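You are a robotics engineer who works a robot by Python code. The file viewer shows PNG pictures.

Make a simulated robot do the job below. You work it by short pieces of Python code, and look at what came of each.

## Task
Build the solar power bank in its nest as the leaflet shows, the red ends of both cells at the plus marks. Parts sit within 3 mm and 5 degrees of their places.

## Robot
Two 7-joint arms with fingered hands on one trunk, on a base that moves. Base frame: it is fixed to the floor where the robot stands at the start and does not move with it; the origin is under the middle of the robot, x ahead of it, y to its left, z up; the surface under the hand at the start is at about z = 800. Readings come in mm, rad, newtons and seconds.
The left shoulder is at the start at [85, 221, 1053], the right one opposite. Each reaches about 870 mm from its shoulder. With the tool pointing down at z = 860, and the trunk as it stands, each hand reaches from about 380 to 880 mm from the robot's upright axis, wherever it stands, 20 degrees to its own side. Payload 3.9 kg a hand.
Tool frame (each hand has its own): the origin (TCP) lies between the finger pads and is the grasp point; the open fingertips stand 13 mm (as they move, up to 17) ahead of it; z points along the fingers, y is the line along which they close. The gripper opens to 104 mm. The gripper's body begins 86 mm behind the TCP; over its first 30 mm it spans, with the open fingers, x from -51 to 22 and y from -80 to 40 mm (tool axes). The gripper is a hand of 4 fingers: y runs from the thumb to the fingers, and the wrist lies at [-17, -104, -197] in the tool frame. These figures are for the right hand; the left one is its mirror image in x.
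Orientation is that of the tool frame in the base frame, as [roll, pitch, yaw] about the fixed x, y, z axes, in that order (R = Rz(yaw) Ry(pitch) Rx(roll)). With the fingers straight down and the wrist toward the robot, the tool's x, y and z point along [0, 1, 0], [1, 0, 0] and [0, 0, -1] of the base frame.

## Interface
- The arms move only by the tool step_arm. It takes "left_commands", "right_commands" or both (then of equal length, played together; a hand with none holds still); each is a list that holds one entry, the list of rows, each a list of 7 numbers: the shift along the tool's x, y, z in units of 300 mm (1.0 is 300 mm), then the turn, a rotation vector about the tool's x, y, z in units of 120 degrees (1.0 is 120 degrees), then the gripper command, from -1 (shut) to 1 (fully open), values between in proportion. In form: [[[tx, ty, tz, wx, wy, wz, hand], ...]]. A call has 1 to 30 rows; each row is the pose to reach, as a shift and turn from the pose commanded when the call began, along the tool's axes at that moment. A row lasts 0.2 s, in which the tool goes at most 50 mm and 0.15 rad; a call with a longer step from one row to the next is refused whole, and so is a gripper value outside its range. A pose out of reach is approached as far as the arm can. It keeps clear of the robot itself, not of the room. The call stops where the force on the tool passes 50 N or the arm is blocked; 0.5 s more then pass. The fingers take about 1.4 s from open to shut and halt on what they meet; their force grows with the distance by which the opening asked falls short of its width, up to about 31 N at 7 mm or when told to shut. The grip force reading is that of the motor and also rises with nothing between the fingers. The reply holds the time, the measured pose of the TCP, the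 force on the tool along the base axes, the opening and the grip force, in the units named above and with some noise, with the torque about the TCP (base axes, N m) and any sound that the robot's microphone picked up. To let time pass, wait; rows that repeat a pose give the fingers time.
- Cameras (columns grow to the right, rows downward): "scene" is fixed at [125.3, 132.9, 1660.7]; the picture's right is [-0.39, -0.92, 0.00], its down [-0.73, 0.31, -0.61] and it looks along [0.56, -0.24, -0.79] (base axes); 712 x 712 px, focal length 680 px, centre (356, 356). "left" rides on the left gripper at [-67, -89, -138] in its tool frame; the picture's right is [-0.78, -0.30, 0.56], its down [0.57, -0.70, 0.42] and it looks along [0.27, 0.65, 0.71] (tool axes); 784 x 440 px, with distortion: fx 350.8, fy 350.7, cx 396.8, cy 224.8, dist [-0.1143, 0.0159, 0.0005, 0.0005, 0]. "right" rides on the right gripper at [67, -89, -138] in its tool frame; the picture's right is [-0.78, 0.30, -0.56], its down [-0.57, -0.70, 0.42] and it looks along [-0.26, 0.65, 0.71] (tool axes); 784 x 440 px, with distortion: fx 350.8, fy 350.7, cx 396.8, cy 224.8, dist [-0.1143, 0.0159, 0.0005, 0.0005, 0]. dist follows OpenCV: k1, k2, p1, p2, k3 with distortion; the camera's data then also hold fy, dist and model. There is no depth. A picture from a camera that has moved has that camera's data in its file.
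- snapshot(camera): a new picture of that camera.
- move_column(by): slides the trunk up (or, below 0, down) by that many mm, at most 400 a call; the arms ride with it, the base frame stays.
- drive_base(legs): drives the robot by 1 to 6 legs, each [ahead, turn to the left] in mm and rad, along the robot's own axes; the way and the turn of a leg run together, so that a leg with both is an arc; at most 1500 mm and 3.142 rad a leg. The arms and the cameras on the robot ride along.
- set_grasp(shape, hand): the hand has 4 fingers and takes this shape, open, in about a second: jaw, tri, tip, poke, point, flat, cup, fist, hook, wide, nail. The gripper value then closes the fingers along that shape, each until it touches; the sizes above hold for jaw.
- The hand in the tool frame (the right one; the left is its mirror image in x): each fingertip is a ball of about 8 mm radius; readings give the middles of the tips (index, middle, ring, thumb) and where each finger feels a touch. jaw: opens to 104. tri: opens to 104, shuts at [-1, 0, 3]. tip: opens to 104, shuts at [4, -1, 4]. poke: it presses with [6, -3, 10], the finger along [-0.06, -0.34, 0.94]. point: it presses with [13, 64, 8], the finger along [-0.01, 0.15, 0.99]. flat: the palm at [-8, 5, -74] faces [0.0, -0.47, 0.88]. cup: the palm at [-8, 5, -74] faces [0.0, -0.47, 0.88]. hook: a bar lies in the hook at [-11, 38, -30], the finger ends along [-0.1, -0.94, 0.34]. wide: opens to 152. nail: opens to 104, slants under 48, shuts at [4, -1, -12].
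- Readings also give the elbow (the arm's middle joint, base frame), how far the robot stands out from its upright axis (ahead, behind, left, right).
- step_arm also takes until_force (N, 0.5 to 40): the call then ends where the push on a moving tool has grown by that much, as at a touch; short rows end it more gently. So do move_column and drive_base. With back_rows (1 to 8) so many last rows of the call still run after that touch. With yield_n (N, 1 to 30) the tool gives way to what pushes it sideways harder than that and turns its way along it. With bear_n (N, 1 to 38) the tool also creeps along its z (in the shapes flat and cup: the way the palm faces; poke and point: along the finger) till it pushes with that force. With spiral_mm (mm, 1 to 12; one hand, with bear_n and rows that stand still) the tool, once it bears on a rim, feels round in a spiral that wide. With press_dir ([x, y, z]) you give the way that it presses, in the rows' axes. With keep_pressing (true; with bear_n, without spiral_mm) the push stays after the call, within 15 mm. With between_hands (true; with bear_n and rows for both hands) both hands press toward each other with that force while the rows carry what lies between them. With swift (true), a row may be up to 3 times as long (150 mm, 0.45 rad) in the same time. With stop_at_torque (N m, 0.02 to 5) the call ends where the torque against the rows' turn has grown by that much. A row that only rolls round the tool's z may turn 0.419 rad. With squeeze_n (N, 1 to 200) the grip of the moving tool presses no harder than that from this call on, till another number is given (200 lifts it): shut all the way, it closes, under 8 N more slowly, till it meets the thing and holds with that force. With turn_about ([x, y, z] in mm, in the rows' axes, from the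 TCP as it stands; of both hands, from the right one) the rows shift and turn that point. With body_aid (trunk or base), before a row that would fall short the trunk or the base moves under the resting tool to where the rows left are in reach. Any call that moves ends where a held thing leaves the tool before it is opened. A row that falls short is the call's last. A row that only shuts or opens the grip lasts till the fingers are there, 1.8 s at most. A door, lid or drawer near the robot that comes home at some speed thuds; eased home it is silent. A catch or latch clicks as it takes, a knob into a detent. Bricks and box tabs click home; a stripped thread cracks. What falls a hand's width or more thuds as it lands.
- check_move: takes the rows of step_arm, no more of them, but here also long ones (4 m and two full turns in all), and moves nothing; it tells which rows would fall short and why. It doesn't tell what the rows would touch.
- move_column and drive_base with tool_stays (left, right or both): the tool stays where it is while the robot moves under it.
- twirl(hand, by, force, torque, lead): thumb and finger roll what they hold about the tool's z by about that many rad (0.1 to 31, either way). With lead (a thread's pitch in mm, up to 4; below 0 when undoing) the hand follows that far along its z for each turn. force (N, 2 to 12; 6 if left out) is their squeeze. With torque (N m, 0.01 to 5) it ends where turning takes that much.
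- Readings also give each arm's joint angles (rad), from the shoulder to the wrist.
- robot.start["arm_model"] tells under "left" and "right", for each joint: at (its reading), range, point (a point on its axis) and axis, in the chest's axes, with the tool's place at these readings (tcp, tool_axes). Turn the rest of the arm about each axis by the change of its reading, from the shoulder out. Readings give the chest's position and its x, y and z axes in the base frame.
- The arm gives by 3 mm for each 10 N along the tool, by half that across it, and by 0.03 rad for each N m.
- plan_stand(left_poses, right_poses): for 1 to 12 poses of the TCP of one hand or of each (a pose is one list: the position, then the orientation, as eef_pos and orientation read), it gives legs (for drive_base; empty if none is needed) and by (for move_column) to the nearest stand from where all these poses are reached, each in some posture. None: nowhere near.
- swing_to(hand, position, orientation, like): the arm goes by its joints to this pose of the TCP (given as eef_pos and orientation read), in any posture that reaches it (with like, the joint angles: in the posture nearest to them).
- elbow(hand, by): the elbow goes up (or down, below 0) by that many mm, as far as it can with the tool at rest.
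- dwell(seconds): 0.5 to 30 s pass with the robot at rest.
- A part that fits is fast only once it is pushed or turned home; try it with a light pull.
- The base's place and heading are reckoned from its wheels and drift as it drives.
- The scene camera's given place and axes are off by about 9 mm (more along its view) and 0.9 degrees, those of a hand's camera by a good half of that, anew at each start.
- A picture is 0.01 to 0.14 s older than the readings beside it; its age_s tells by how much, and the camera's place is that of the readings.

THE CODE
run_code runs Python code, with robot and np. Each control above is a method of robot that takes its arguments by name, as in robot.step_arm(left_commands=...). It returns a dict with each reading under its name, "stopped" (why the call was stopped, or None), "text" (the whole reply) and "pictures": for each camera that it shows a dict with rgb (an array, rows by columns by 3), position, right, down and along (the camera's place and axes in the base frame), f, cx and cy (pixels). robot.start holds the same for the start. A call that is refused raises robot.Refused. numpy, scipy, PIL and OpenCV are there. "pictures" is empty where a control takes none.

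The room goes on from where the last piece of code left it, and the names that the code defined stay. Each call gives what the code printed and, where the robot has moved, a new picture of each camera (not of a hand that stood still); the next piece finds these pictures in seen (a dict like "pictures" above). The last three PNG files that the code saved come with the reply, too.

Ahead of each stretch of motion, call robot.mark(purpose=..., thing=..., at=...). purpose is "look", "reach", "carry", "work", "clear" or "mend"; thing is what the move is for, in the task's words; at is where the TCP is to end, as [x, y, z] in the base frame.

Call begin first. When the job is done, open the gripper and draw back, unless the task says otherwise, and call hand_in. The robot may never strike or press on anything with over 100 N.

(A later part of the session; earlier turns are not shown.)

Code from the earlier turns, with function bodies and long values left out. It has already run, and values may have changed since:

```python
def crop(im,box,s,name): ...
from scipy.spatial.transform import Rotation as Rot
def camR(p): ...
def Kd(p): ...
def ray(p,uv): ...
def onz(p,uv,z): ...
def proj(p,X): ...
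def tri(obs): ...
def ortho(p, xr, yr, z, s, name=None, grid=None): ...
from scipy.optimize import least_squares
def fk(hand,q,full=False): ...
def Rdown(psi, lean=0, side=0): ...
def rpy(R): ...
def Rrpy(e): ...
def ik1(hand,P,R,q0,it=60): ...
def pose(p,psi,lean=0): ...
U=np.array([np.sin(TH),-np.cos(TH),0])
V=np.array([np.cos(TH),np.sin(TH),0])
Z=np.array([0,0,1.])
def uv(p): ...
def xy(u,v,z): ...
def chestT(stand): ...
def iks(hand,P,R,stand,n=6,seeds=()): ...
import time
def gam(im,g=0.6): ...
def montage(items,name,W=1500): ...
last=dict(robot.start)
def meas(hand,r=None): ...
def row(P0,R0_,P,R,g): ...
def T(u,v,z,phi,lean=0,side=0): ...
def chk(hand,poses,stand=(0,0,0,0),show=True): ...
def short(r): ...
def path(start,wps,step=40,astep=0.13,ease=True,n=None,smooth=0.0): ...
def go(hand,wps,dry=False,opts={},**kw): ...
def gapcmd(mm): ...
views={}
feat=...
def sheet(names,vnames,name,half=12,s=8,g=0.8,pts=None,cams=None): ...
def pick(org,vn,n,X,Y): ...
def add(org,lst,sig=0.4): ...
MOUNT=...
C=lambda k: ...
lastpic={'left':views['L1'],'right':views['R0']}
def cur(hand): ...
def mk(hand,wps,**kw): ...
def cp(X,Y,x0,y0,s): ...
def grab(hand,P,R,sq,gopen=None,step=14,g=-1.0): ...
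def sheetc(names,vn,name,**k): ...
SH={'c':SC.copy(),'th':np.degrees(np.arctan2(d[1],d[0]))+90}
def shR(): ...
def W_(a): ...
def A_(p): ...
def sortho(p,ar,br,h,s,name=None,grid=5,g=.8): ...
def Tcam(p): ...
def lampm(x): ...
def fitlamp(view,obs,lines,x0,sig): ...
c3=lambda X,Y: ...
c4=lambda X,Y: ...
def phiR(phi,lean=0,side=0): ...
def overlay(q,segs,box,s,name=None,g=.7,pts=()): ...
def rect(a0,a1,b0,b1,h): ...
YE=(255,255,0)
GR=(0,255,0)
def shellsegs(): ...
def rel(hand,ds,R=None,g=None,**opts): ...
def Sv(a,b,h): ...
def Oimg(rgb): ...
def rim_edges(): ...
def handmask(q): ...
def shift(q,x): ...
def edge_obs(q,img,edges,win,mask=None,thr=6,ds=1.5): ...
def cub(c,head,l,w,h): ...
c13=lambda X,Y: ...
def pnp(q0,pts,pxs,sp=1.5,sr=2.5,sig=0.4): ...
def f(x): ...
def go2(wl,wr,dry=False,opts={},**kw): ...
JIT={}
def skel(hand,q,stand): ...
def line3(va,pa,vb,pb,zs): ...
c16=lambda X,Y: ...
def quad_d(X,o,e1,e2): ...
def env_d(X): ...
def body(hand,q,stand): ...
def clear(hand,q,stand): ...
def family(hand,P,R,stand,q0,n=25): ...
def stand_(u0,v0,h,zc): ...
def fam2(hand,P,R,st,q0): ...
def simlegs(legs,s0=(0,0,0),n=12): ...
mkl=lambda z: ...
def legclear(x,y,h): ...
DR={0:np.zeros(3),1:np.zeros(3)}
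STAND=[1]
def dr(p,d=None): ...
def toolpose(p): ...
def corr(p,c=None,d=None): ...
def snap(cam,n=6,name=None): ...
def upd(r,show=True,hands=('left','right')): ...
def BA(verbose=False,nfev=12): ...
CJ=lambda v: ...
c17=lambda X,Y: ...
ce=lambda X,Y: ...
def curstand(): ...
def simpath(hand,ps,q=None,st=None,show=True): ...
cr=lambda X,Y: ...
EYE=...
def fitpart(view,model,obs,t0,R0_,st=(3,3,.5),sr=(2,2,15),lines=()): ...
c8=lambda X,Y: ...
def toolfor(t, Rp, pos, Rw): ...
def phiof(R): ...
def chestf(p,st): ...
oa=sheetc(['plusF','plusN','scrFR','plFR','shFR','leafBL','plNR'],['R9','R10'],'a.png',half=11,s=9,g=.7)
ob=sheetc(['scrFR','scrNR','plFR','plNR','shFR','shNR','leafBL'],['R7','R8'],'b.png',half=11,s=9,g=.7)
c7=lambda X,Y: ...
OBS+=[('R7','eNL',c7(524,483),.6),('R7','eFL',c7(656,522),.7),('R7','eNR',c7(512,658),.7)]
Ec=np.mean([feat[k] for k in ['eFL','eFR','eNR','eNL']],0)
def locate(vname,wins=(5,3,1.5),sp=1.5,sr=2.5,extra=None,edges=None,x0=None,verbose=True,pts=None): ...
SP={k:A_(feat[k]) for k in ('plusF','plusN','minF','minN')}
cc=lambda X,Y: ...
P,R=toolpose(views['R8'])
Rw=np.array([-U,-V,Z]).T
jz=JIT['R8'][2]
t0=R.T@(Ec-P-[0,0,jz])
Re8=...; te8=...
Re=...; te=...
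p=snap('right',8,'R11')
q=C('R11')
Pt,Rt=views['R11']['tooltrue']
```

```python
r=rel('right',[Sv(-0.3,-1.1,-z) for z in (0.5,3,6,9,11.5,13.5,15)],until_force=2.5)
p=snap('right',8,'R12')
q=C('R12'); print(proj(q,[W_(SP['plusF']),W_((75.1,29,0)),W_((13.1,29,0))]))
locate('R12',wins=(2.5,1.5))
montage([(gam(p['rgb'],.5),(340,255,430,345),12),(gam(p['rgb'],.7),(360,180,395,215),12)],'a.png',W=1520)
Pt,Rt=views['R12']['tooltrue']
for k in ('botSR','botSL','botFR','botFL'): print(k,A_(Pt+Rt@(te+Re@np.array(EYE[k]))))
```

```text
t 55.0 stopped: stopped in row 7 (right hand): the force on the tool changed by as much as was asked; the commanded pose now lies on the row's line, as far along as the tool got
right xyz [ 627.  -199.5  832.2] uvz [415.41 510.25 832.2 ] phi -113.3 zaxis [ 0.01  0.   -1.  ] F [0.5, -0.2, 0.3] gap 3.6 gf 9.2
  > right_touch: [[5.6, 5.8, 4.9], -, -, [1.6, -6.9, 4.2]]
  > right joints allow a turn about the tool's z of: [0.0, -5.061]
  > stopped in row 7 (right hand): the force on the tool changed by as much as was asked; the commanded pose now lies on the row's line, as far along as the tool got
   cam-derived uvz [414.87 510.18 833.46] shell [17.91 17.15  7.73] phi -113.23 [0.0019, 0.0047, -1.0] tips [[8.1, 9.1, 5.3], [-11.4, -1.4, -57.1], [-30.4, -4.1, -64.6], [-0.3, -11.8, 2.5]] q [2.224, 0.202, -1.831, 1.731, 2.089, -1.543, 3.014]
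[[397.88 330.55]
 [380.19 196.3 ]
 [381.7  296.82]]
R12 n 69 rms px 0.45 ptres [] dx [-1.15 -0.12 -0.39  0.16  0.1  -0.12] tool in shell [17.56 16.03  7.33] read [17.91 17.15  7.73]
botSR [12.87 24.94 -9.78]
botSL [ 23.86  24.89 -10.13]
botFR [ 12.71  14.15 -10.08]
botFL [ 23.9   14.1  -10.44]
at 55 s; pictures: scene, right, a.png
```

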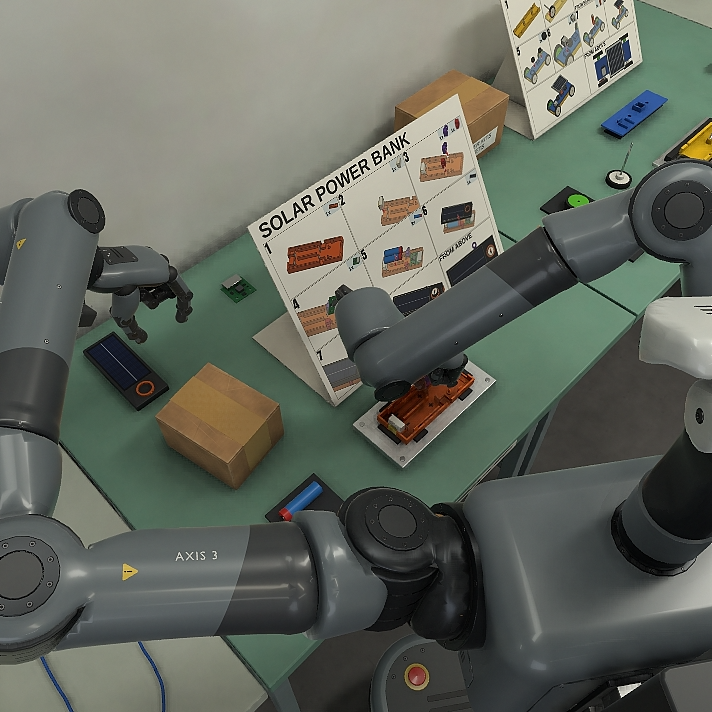

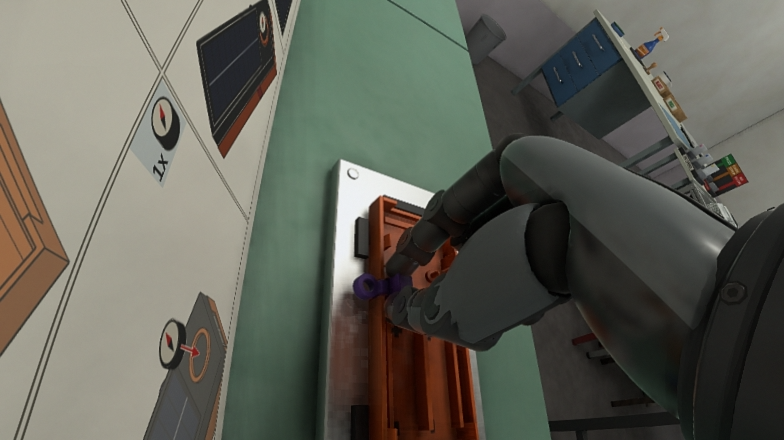

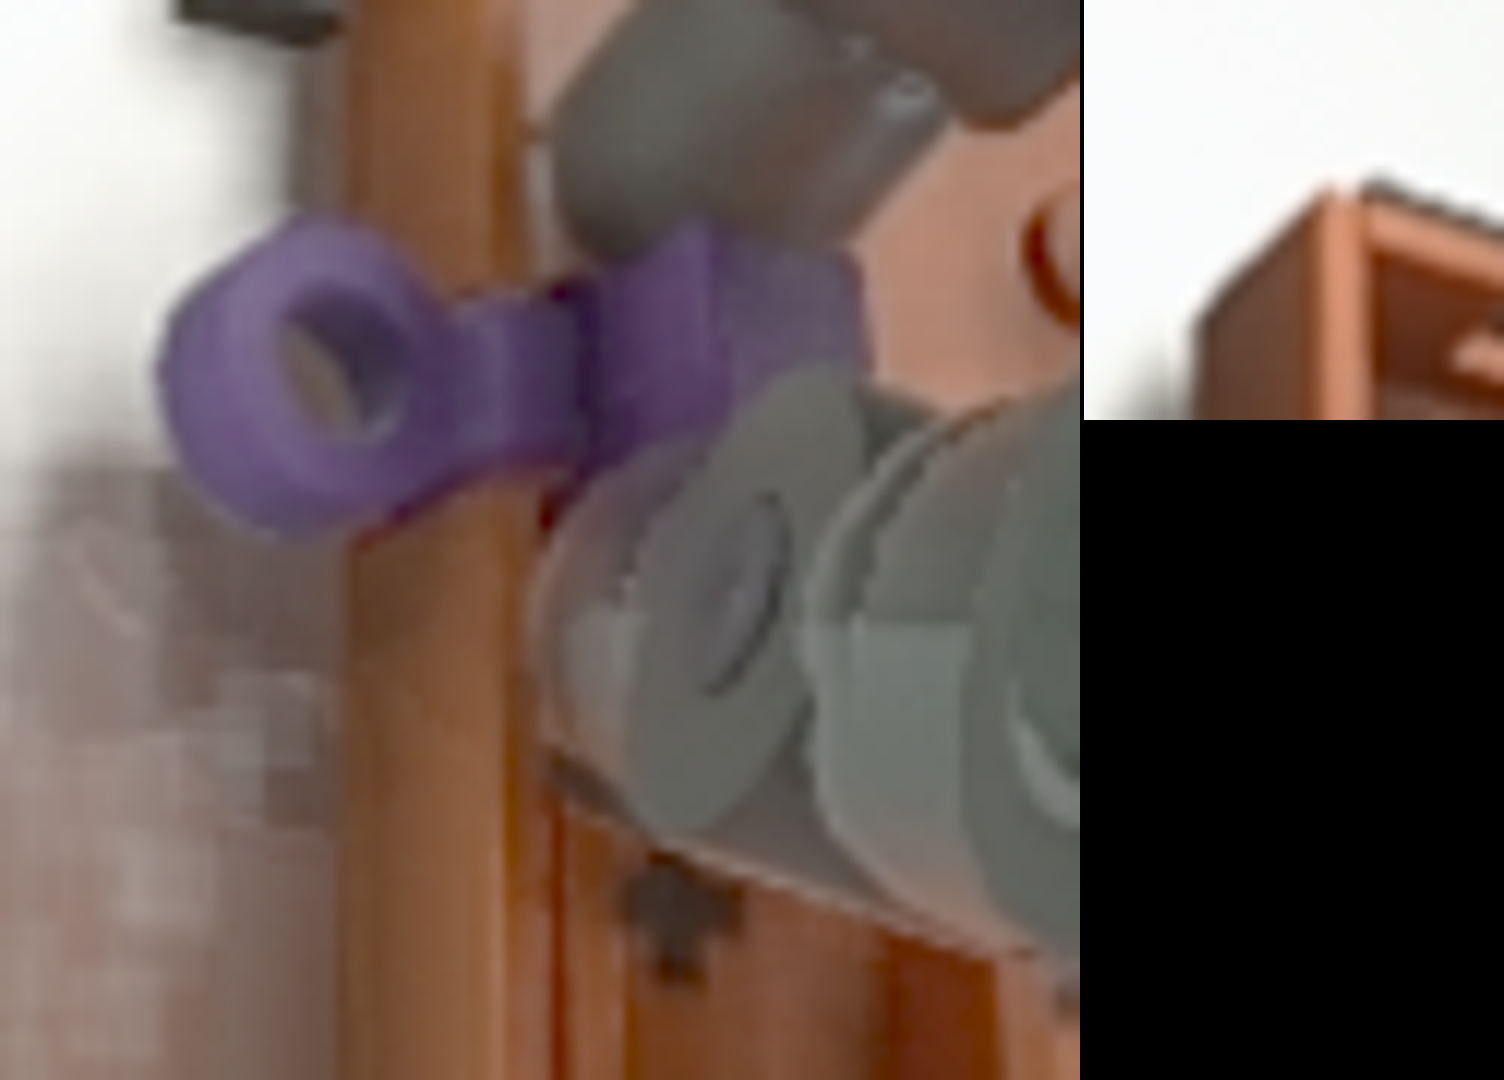

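```python
robot.mark(purpose='clear',thing='let go of the purple eye in its slot',at=[627,-199,865])
g1=gapcmd(17)
r=rel('right',[(0,0,0),Sv(0,-0.5,3),Sv(0,-0.5,10),Sv(0,-0.5,22),Sv(0,-0.5,30)],g=g1)
p=snap('right',8,'R13'); locate('R13',wins=(2.5,1.5))
q=views['R13']['loc']
def eyesegs(pos,Rw):
    m={k:pos+Rw@np.array(v) for k,v in EYE.items()}
    ring=[m['RC']+Rw@np.array([3.4*np.cos(t),3.4*np.sin(t),0]) for t in np.linspace(0,2*np.pi,17)]
    return [(YE,[m[k] for k in ('eNL','eNR','eFR','eFL','eNL')]),(YE,ring),(YE,[m['NL'],m['NR']])]
overlay(q,shellsegs()+eyesegs(W_((17.7,19.7,5.9)),shR()),(320,255,420,355),11,'a.png',g=.55);
```

```text
t 57.2 stopped: None
right xyz [ 626.8 -198.7  862.7] uvz [414.6  510.36 862.7 ] phi -113.3 zaxis [ 0.01  0.   -1.  ] F [-0.4, -0.2, -0.1] gap 17.0 gf 0.0
  > right joints allow a turn about the tool's z of: [0.0, -4.363]
   cam-derived uvz [413.14 509.   863.1 ] shell [16.18 15.98 37.38] phi -113.25 [0.0033, 0.0066, -1.0] tips [[7.7, 14.5, 3.8], [-11.7, -3.3, -45.8], [-30.8, -8.0, -54.3], [0.3, -16.9, 1.7]] q [2.257, 0.246, -1.794, 1.737, 2.117, -1.59, 2.993]
R13 n 151 rms px 0.41 ptres [] dx [-0.85 -0.24 -0.58 -0.07 -0.03 -0.46] tool in shell [16.05 15.07 36.8 ] read [16.18 15.98 37.38]
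at 57 s; pictures: scene, right, a.png
```

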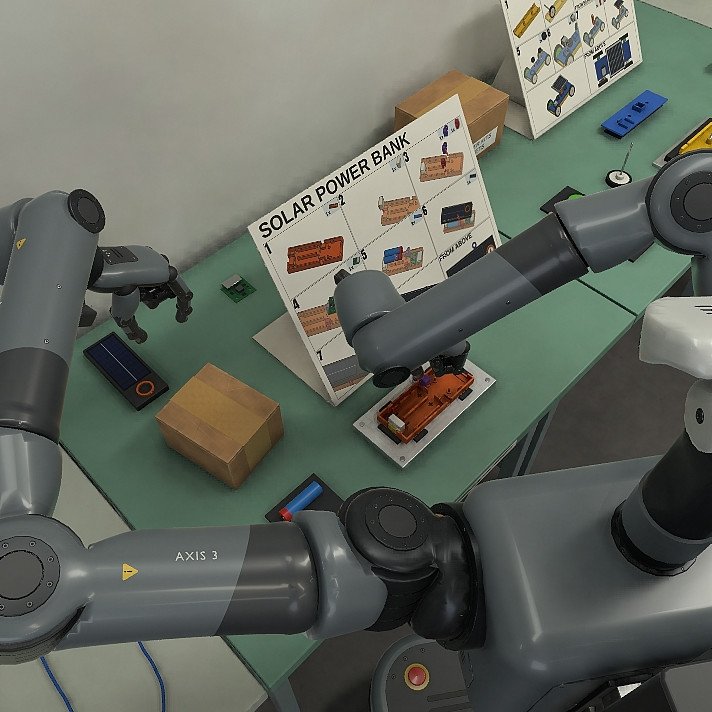

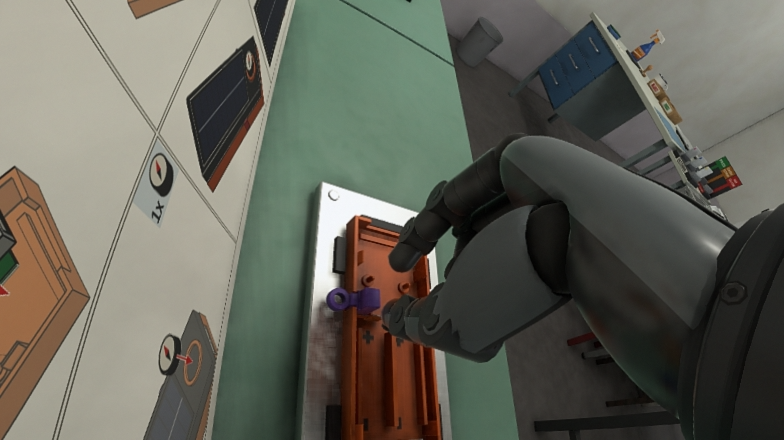

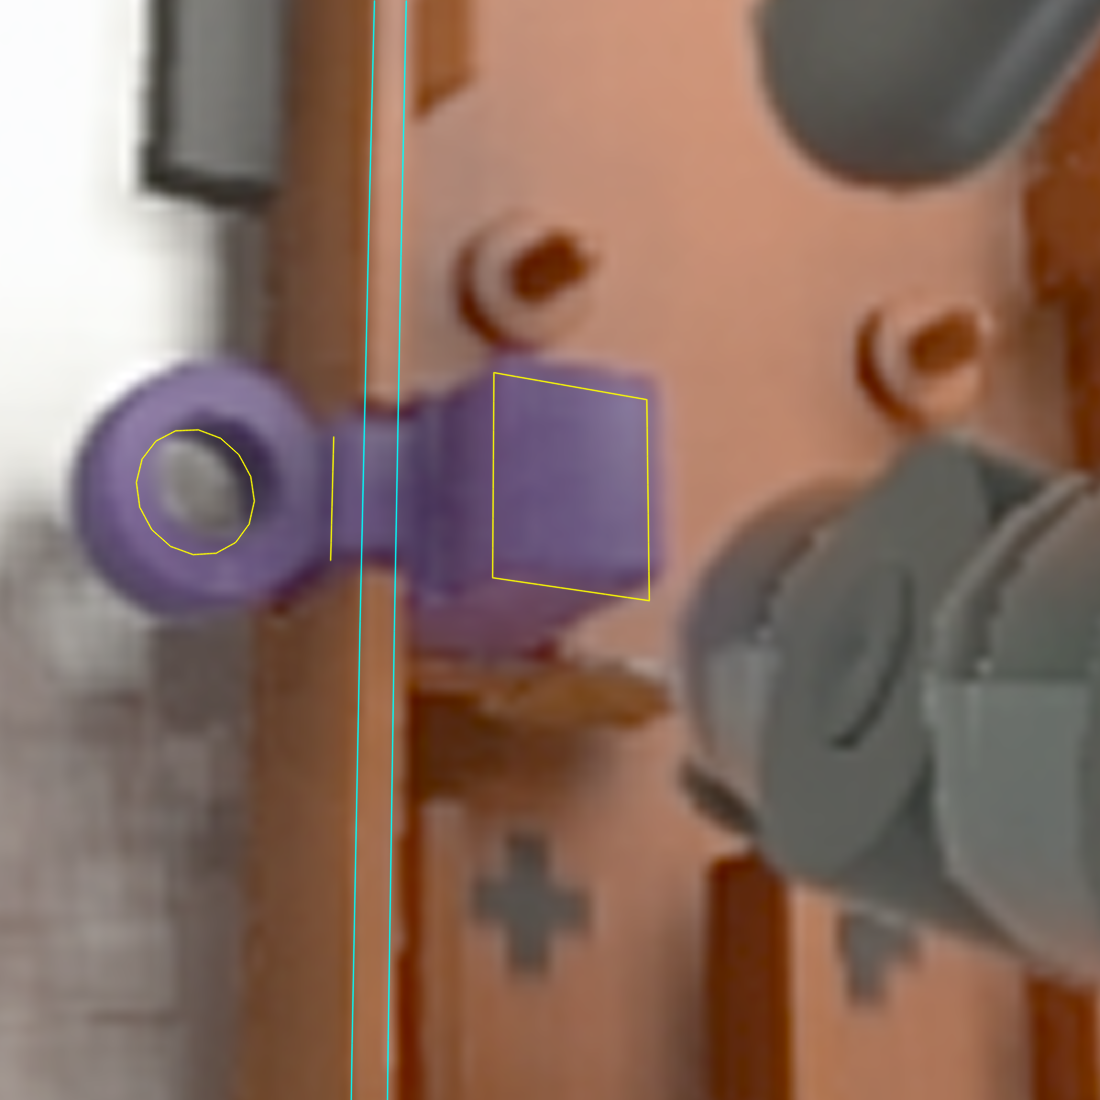

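```python
def camat(hand,P,R):
    t,M=MOUNT[hand]; p=dict(lastpic[hand]); p['stand']=0; p['position']=P+R@t; p['right'],p['down'],p['along']=(R@M).T; return corr(p)
for pose_ in [T(620,470,900,75),T(600,470,900,45),T(600,480,900,30),T(620,500,900,50)]:
    print(proj(camat('right',*pose_),[W_((a,b,0)) for a,b in((-75,-29),(-75,29),(75,29),(75,-29))]).round().tolist())
robot.mark(purpose='clear',thing='right hand back, out of the left arm\'s way',at=[float(x) for x in xy(600,480,900)])
P0,R0_=cur('right')
wr=[(P0+xy(5,-5,25),phiR(-105)),T(480,500,900,-50),T(600,480,900,40)]
simpath('right',mk('right',wr,smooth=.3,astep=.14)[1])
r=go('right',wr,smooth=.3,astep=.14)
p=snap('right',8,'R14'); locate('R14',wins=(3,1.5))
overlay(views['R14']['loc'],shellsegs()+eyesegs(W_((17.7,19.7,5.9)),shR())+[(GR,cub(W_((-65.3,0,6)),SH['th'],24,10,17)[0])],(130,0,350,190),6.5,'a.png',g=.65);
```

```text
[[383.0, 67.0], [423.0, 92.0], [418.0, 185.0], [366.0, 158.0]]
[[252.0, 26.0], [308.0, 39.0], [352.0, 161.0], [289.0, 159.0]]
[[155.0, 17.0], [224.0, 19.0], [302.0, 153.0], [234.0, 169.0]]
[[244.0, 9.0], [300.0, 26.0], [329.0, 143.0], [261.0, 134.0]]
right min clear (64, 'leaflet', 'cam') end (107, 'leaflet', 'fing') maxerr 0.3 q_end [ 1.99  1.31 -1.87  2.07  2.27 -0.67 -0.52]
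t 61.7 stopped: None
right xyz [ 668.1 -385.5  900.6] uvz [603.54 480.33 900.6 ] phi 39.8 zaxis [ 0. -0. -1.] F [0.6, 0.0, -0.1] gap 17.7 gf 0.0
  > right joints allow a turn about the tool's z of: [0.349, -2.967]
   cam-derived uvz [602.88 480.31 900.46] shell [205.86 -13.08  74.74] phi 39.78 [0.0024, -0.004, -1.0] tips [[7.7, 14.5, 3.8], [-11.7, -3.3, -45.8], [-30.8, -8.0, -54.3], [-0.2, -17.7, 2.0]] q [1.948, 1.33, -1.812, 2.082, 2.231, -0.698, -0.487]
R14 n 353 rms px 0.49 ptres [] dx [-1.51  0.07  0.84  1.03  0.68  0.54] tool in shell [205.01 -14.5   75.56] read [205.86 -13.08  74.74]
at 62 s; pictures: scene, right, a.png
```

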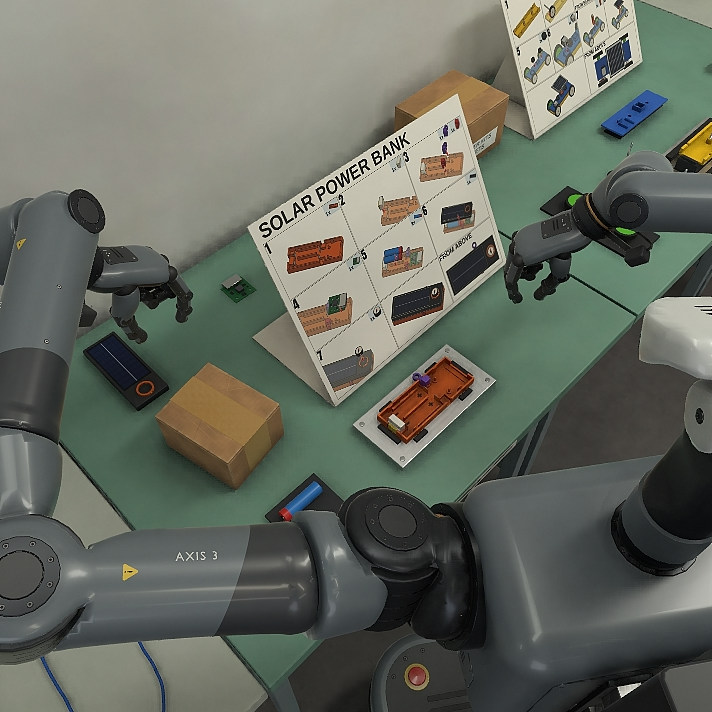

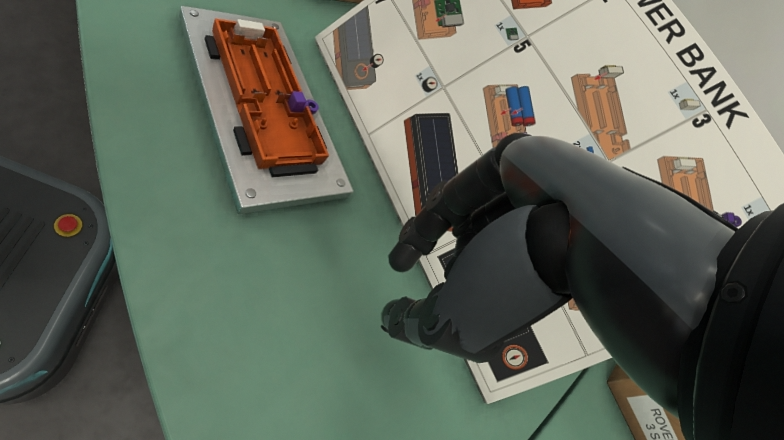

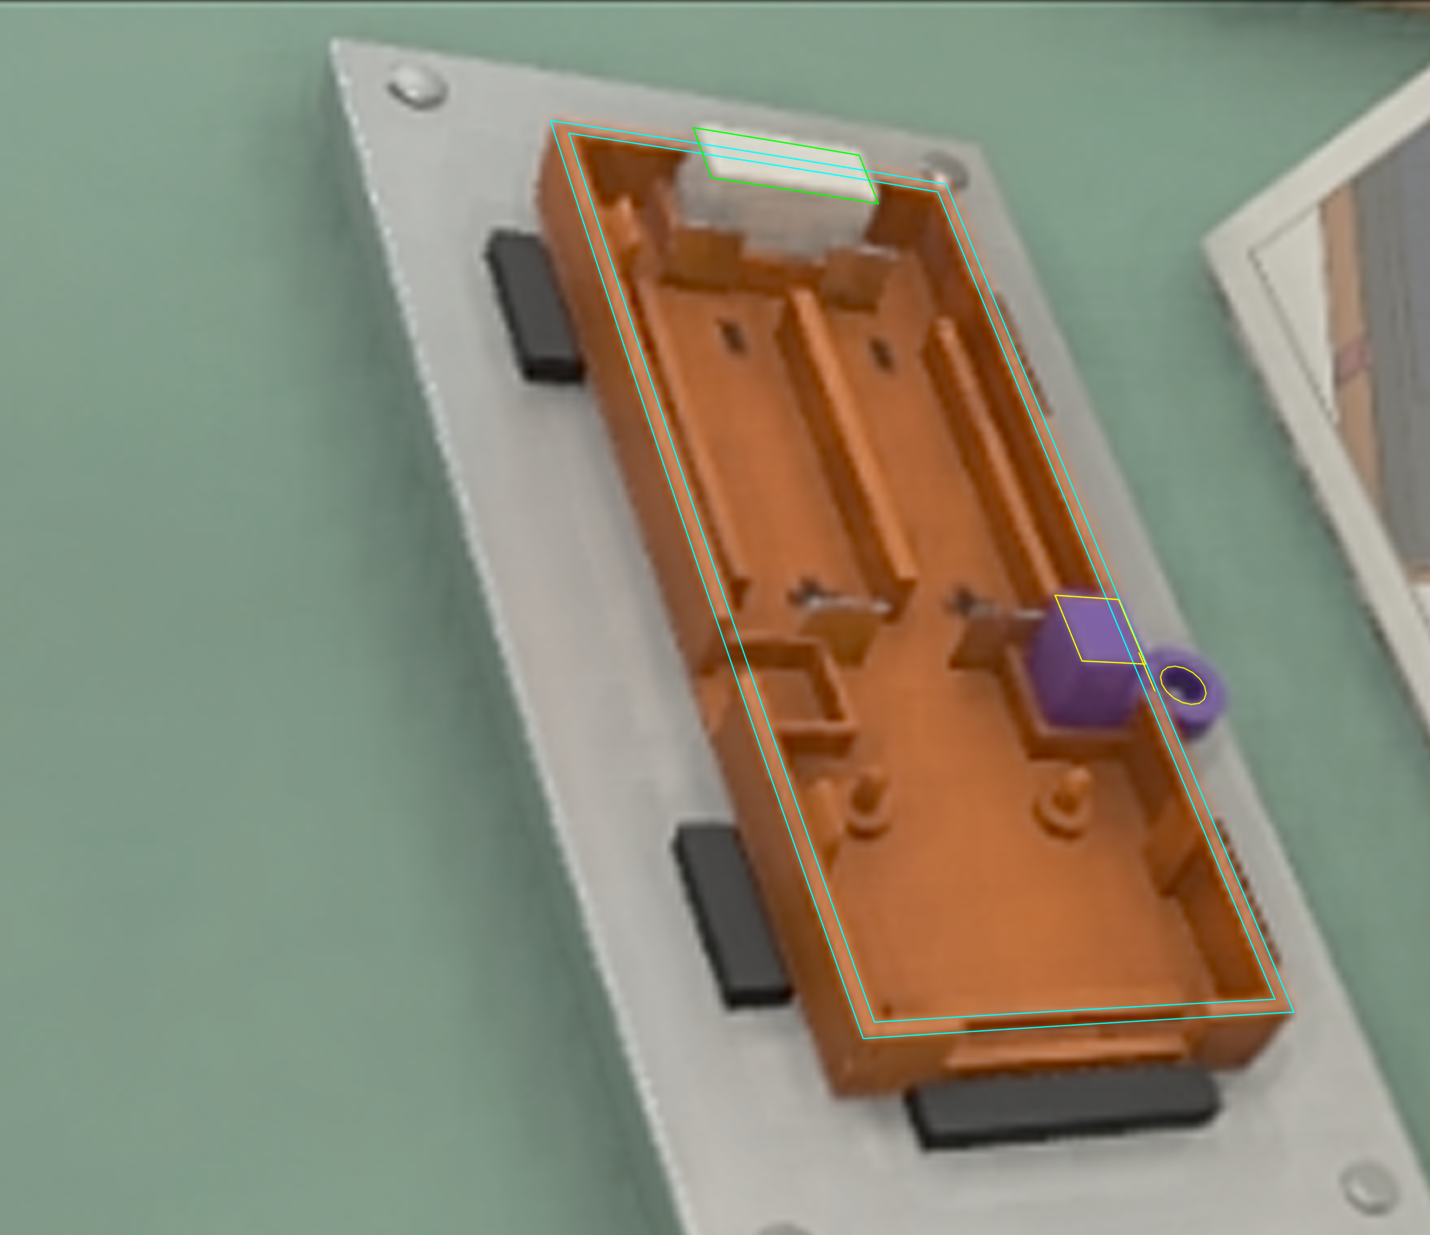

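```python
snap('left',8,'L19')
b1=onz(CJ('L16'),cp(268,275,296,105,20),818); print('button top',uv(b1),uv(onz(CJ('L16'),cp(325,405,296,105,20),800)))
crop(gam(views['L19']['rgb'],.6),(325,160,375,200),14,'a.png')
st0=curstand(); ql=np.array(last['left_joint angles']); hd=np.radians(st0[2])
def st_at(s,dz,dh=0): return (st0[0]+s*np.cos(hd),st0[1]+s*np.sin(hd),st0[2]+dh,st0[3]+dz)
for s in (100,150,200):
  for dz in (120,200,280,360):
    st=st_at(s,dz); P,Tm,_,_=skel('left',ql,st); line='s %d dz %d leg %d start %s'%(s,dz,legclear(st[0],st[1],hd),clear('left',ql,st))
    for phi,side in ((-73,-15),(-80,-20)):
        ps=path((P,Tm,0),[(*T(400,850,1000,phi,0,side),0),(*T(497,848,940,phi,0,side),0),(*T(497,848,820,phi,0,side),0)],smooth=.3)
        o=simpath('left',ps,ql,st,False); F=family('left',ps[-1][0],ps[-1][1],st,o[-1][2]); cl=[clear('left',q,st)[0] for q in F]
        line+=' | nat %s err %.0f best %s n>15: %d/%d'%(min(x[0] for x in o),max(x[1] for x in o),max(cl) if cl else None,sum(c>15 for c in cl),len(cl))
    print(line)
```

```text
button top [491.98 842.36 818.  ] [494.83 852.18 800.  ]
s 100 dz 120 leg 105 start (59, 'wall', 'wrist') | nat (-9, 'leaflet', 'fore') err 0 best 22 n>15: 2/32 | nat (-7, 'wall', 'wrist') err 0 best -1 n>15: 0/30
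s 100 dz 200 leg 105 start (59, 'wall', 'wrist') | nat (1, 'leaflet', 'fore') err 0 best 29 n>15: 3/31 | nat (-6, 'wall', 'wrist') err 0 best 1 n>15: 0/30
s 100 dz 280 leg 105 start (59, 'wall', 'wrist') | nat (10, 'leaflet', 'fore') err 0 best 26 n>15: 3/30 | nat (-4, 'wall', 'wrist') err 14 best None n>15: 0/0
s 100 dz 360 leg 105 start (59, 'wall', 'wrist') | nat (-11, 'leaflet', 'fore') err 44 best None n>15: 0/0 | nat (-2, 'wall', 'wrist') err 72 best None n>15: 0/0
s 150 dz 120 leg 105 start (18, 'wall', 'wrist') | nat (5, 'leaflet', 'fore') err 0 best 28 n>15: 5/31 | nat (-8, 'wall', 'wrist') err 0 best -1 n>15: 0/31
s 150 dz 200 leg 105 start (18, 'wall', 'wrist') | nat (15, 'leaflet', 'fore') err 0 best 30 n>15: 6/32 | nat (-6, 'wall', 'wrist') err 0 best 1 n>15: 0/30
s 150 dz 280 leg 105 start (18, 'wall', 'wrist') | nat (18, 'wall', 'wrist') err 0 best 32 n>15: 7/31 | nat (-5, 'wall', 'wrist') err 0 best 2 n>15: 0/29
s 150 dz 360 leg 105 start (18, 'wall', 'wrist') | nat (18, 'wall', 'wrist') err 0 best 34 n>15: 14/26 | nat (-3, 'wall', 'wrist') err 26 best None n>15: 0/0
s 200 dz 120 leg 105 start (-22, 'wall', 'wrist') | nat (-18, 'wall', 'wrist') err 0 best 29 n>15: 9/31 | nat (-21, 'wall', 'wrist') err 0 best 0 n>15: 0/30
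s 200 dz 200 leg 105 start (-22, 'wall', 'wrist') | nat (-19, 'wall', 'wrist') err 0 best 29 n>15: 9/29 | nat (-21, 'wall', 'wrist') err 0 best 1 n>15: 0/31
s 200 dz 280 leg 105 start (-22, 'wall', 'wrist') | nat (-20, 'wall', 'wrist') err 0 best 32 n>15: 9/32 | nat (-22, 'wall', 'wrist') err 0 best 3 n>15: 0/30
s 200 dz 360 leg 105 start (-22, 'wall', 'wrist') | nat (-20, 'wall', 'wrist') err 0 best 33 n>15: 8/30 | nat (-22, 'wall', 'wrist') err 0 best 4 n>15: 0/29
at 62 s; pictures: a.png
```

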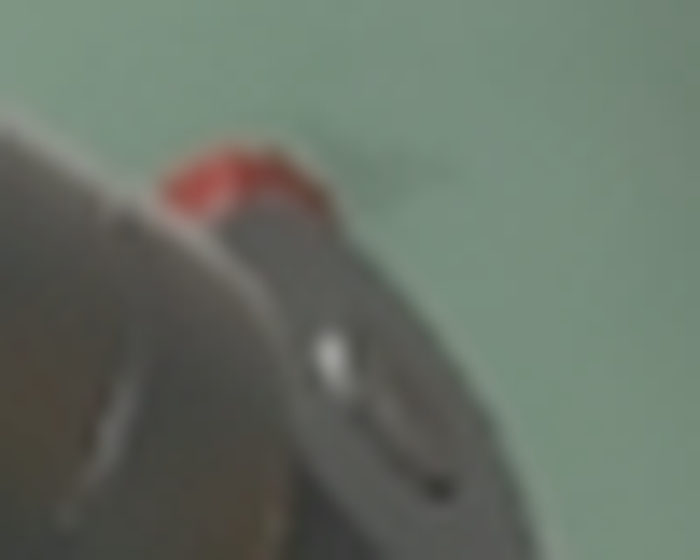

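```python
res=[]; t0=time.time()
for s in (120,160,200):
 for dh in (-15,0,15):
  for dz in (240,320,400):
    st=st_at(s,dz,dh)
    for phi in (-72,-80):
      for side in (-4,-9,-14):
        Pq,Rq=T(493,847,820,phi,0,side); Rc,tc=chestT(st)
        q,e=ik1('left',Rc.T@(T(300,800,1150,phi)[0]-tc),Rc.T@Rq,ql,40)
        q,e=ik1('left',Rc.T@(Pq+[0,0,120]-tc),Rc.T@Rq,q,40)
        q,e=ik1('left',Rc.T@(Pq-tc),Rc.T@Rq,q,40)
        if e>1 or q[3]<0.55: continue
        F=family('left',Pq,Rq,st,q); cl=[clear('left',x,st)[0] for x in F]
        res.append((clear('left',q,st),max(cl),sum(c>20 for c in cl),s,dh,dz,phi,side,q.round(2).tolist()))
for r in sorted(res,key=lambda r:-r[0][0])[:14]: print(r)
print()
for r in sorted(res,key=lambda r:-r[2])[:6]: print(r)
print(time.time()-t0)
```

```text
((37, 'strut', 'cam'), 37, 8, 160, -15, 400, -72, -14, [0.6, 0.86, -1.29, 0.82, 2.63, -0.44, -1.21])
((37, 'strut', 'cam'), 37, 9, 200, -15, 400, -72, -14, [0.53, 0.98, -1.3, 1.07, 2.62, -0.31, -1.19])
((36, 'wall', 'wrist'), 37, 6, 120, -15, 320, -72, -14, [0.69, 1.06, -1.31, 1.12, 2.37, -0.4, -0.84])
((36, 'leaflet', 'fore'), 37, 9, 200, 0, 400, -72, -14, [0.63, 0.63, -1.17, 0.88, 2.03, -0.46, -0.87])
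((35, 'wall', 'wrist'), 35, 6, 120, -15, 320, -80, -9, [0.71, 1.06, -1.33, 1.13, 2.32, -0.41, -0.94])
((35, 'wall', 'wrist'), 37, 8, 160, -15, 320, -72, -14, [0.63, 1.17, -1.34, 1.34, 2.31, -0.28, -0.76])
((35, 'strut', 'cam'), 35, 10, 160, -15, 400, -80, -9, [0.59, 0.87, -1.26, 0.87, 2.48, -0.43, -1.24])
((35, 'strut', 'cam'), 35, 9, 200, -15, 400, -80, -9, [0.52, 0.99, -1.28, 1.12, 2.43, -0.3, -1.17])
((35, 'strut', 'cam'), 35, 11, 200, 0, 400, -80, -9, [0.66, 0.64, -1.23, 0.9, 2.02, -0.46, -0.98])
((33, 'wall', 'wrist'), 35, 9, 160, -15, 320, -80, -9, [0.66, 1.17, -1.36, 1.36, 2.24, -0.29, -0.83])
((31, 'wall', 'wrist'), 37, 9, 200, -15, 320, -72, -14, [0.51, 1.26, -1.28, 1.54, 2.03, -0.18, -0.52])
((30, 'wall', 'wrist'), 37, 8, 160, -15, 240, -72, -14, [0.75, 1.4, -1.42, 1.65, 2.08, -0.24, -0.41])
((30, 'wall', 'wrist'), 35, 9, 160, -15, 240, -80, -9, [0.79, 1.4, -1.46, 1.65, 2.06, -0.26, -0.53])
((30, 'wall', 'wrist'), 35, 10, 200, -15, 320, -80, -9, [0.51, 1.26, -1.28, 1.56, 1.91, -0.2, -0.55])

((21, 'strut', 'cam'), 21, 14, 120, -15, 400, -80, -4, [0.57, 0.75, -1.05, 0.75, 2.14, -0.46, -1.13])
((2, 'leaflet', 'fore'), 24, 14, 160, -15, 240, -72, -9, [0.7, 1.43, -1.47, 1.74, 1.37, -0.13, 0.22])
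((24, 'strut', 'cam'), 24, 13, 120, -15, 400, -72, -9, [0.56, 0.74, -1.02, 0.72, 2.16, -0.46, -1.01])
((4, 'leaflet', 'fore'), 21, 13, 160, -15, 240, -80, -4, [0.82, 1.43, -1.6, 1.75, 1.43, -0.11, 0.04])
((7, 'leaflet', 'fore'), 24, 13, 200, -15, 240, -72, -9, [0.49, 1.49, -1.35, 1.84, 0.85, -0.09, 0.65])
((8, 'leaflet', 'fore'), 21, 12, 200, -15, 240, -80, -4, [0.57, 1.49, -1.43, 1.85, 0.91, -0.1, 0.46])
14.355192184448242
at 62 s; pictures: none, as the robot has not moved
```

```python
qr=np.array(last['right_joint angles'])
for d,t,dz in ((130,-0.26,330),(150,-0.26,330),(160,-0.2,340),(170,-0.3,330)):
    tr=simlegs([[d,t]],(st0[0],st0[1],hd)); S=[(x,y,np.degrees(h),st0[3]+dz) for x,y,h in tr]; st=S[-1]
    P,Tm,_,_=skel('left',ql,st)
    ps=path((P,Tm,0),[(*T(470,845,1120,-75,0,-13),0),(*T(493,847,940,-75,0,-13),0),(*T(493,847,820,-75,0,-13),0)],smooth=.3)
    o=simpath('left',ps,ql,st,False)
    print(d,t,dz,'stand',uv((st[0],st[1],0)).round(),'ride',min(clear('left',ql,s) for s in S),min(clear('right',qr,s) for s in S),'leg',round(min(legclear(*x) for x in tr)),'hand',uv(P).round(),'path',min(x[0] for x in o),'end',o[-1][0],o[-1][1],o[-1][2])
    # way back to the shell from this stand
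    ps=path(ps[-1],[(*T(493,847,1120,-75,0,-13),0),(*T(420,520,1120,-75,0,-13),0),(*T(415,473,830,-70,0,-13),0)],smooth=.3)
    o=simpath('left',ps,o[-1][2],st,False); print('    back',min(x[0] for x in o),max(x[1] for x in o),o[-1][2])
```

```text
130 -0.26 330 stand [320. 210.   0.] ride (18, 'wall', 'wrist') (288, 'leaflet', 'fing') leg 109 hand [ 405.  845. 1318.] path (18, 'wall', 'wrist') end (34, 'wall', 'wrist') 0.0 [ 0.64  1.05 -1.25  1.06  2.4  -0.46 -0.97]
    back (25, 'leaflet', 'cam') 162.5 [-1.15  2.57  0.4   2.51  2.86  0.46 -0.82]
150 -0.26 330 stand [334. 224.   0.] ride (3, 'wall', 'wrist') (285, 'leaflet', 'fing') leg 109 hand [ 419.  859. 1318.] path (5, 'wall', 'wrist') end (34, 'wall', 'wrist') 0.0 [ 0.61  1.11 -1.27  1.17  2.4  -0.41 -0.96]
    back (25, 'leaflet', 'cam') 164.7 [-1.15  2.57  0.37  2.51  2.86  0.44 -0.76]
160 -0.2 340 stand [337. 235.   0.] ride (-5, 'wall', 'wrist') (277, 'leaflet', 'fing') leg 108 hand [ 384.  874. 1328.] path (-3, 'wall', 'wrist') end (32, 'wall', 'wrist') 0.0 [ 0.62  1.03 -1.25  1.16  2.27 -0.41 -0.88]
    back (25, 'leaflet', 'cam') 90.0 [ 0.79  1.01 -2.06  2.16  2.64  0.87 -1.05]
170 -0.3 330 stand [350. 236.   0.] ride (-9, 'wall', 'wrist') (285, 'leaflet', 'fing') leg 110 hand [ 460.  867. 1318.] path (-6, 'wall', 'wrist') end (35, 'wall', 'wrist') 0.0 [ 0.57  1.21 -1.3   1.26  2.55 -0.36 -1.06]
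    back (25, 'leaflet', 'cam') 100.7 [-0.01  1.25 -1.27  2.22  2.68  0.61 -1.5 ]
at 62 s; pictures: none, as the robot has not moved
```

```python
for dz in (0,100,200):
    st=st_at(0,dz); P,Tm,_,_=skel('left',ql,st)
    ps=path((P,Tm,0),[(*T(250,880,900,-80),0),(*T(345,888,880,-80),0),(*T(345,888,810,-80),0)],smooth=.3)
    o=simpath('left',ps,ql,st,False); print('board from here, dz',dz,min(x[0] for x in o),max(x[1] for x in o),o[-1][2])
d,t,dz=120,-0.26,325
tr=simlegs([[d,t]],(st0[0],st0[1],hd)); S=[(x,y,np.degrees(h),st0[3]+dz) for x,y,h in tr]
print(min(clear('left',ql,s) for s in S),min(clear('left',ql,st_at(0,z)) for z in range(0,330,30)),min(clear('right',qr,st_at(0,z)) for z in range(0,330,30)))
robot.mark(purpose='reach',thing='red button behind the leaflet (step 3)',at=[float(x) for x in xy(493,847,820)])
r=upd(robot.move_column(by=dz),show=False); print(r['stopped'],r['chest position'])
snap('left',6,'L20'); snap('right',6,'R15')
STAND[0]=2; DR[2]=DR[1].copy()
r=upd(robot.drive_base(legs=[[d,t]])); print(r['robot x, y, heading'],r['chest position'])
snap('left',8,'L21'); snap('right',8,'R16'); print(clear('left',last['left_joint angles'],curstand()))
```

```text
board from here, dz 0 (19, 'wall', 'wrist') 0.2 [ 1.27  1.2  -1.32  1.17  2.1  -0.91 -0.72]
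board from here, dz 100 (21, 'wall', 'fing') 0.0 [ 1.16  1.06 -1.37  1.01  2.17 -0.79 -0.87]
board from here, dz 200 (21, 'wall', 'fing') 0.2 [ 1.06  0.73 -1.28  0.51  2.24 -0.84 -1.18]
(25, 'wall', 'wrist') (95, 'leaflet', 'fing') (109, 'leaflet', 'fing')
None [193.9, -173.8, 1372.1]
t 68.0 stopped: None
left xyz [ 931.8  -68.9 1311.7] uvz [ 405.61  841.71 1311.7 ] phi -105.2 zaxis [ 0.    0.01 -1.  ] F [0.2, -0.7, -0.8] gap 38.5 gf 0.1
right xyz [ 713.7 -545.4 1225.5] uvz [ 769.02  464.15 1225.5 ] phi 25.3 zaxis [-0.01 -0.   -1.  ] F [-0.6, -0.4, -0.4] gap 17.7 gf 0.2
   cam-derived uvz [ 403.1   841.07 1312.36] shell [  6.78 348.06 486.64] phi -105.15 [0.0025, 0.0041, -1.0] tips [[-8.9, 26.5, 5.4], [10.9, -3.7, -46.0], [29.6, -7.3, -53.7], [-0.1, -29.0, 3.5]] q [1.384, 2.033, -1.227, 1.808, 2.419, -1.25, -0.878]
   cam-derived uvz [ 767.89  462.92 1224.57] shell [370.83 -30.8  398.84] phi 25.36 [-0.0076, -0.0058, -1.0] tips [[7.7, 14.5, 3.8], [-11.7, -3.3, -45.8], [-30.8, -8.0, -54.3], [-0.2, -17.7, 2.0]] q [1.957, 1.319, -1.822, 2.072, 2.246, -0.7, -0.501]
[304.7, -216.8, -0.509] [308.8, -221.2, 1372.3]
(22, 'wall', 'wrist')
at 68 s; pictures: scene, right, left
```

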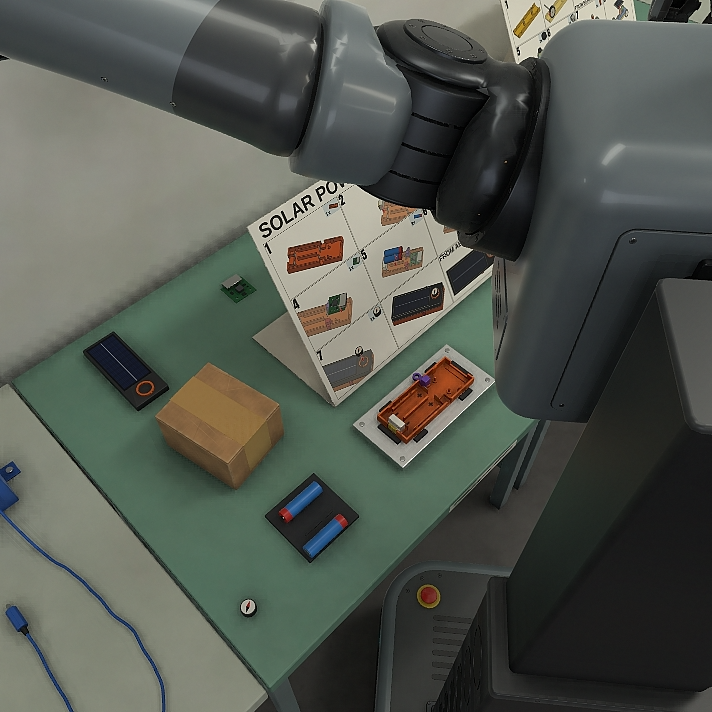

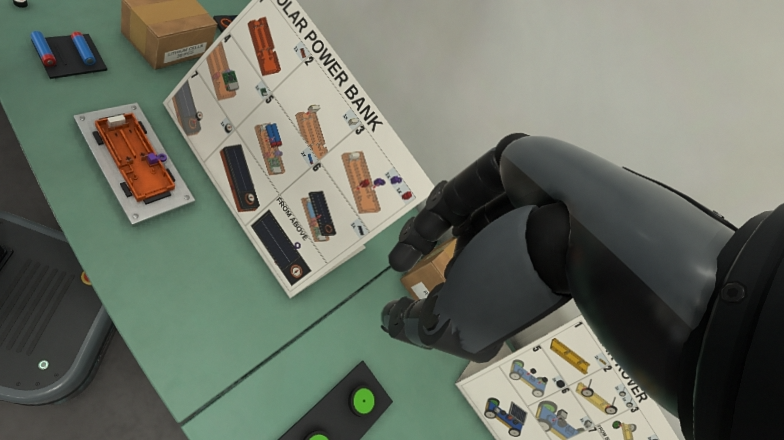

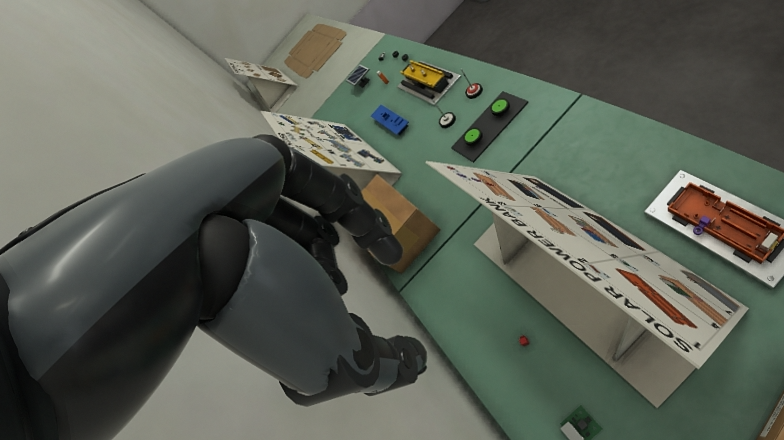

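```python
oa=sheetc(['scrFL','scrFR','scrNR','plFL','plFR','plNR','leafBL'],['L21','R16'],'a.png',half=14,s=7)
montage([(gam(views['L21']['rgb'],.7),(508,326,538,356),16),(gam(views['L21']['rgb'],.7),(555,398,610,440),12),(gam(views['L21']['rgb'],.7),(415,150,760,420),2.6)],'b.png',W=1400)
crop(views['L20']['rgb'],(0,0,784,440),1.9,'c.png')
```

```text
at 68 s; pictures: a.png, b.png, c.png
```

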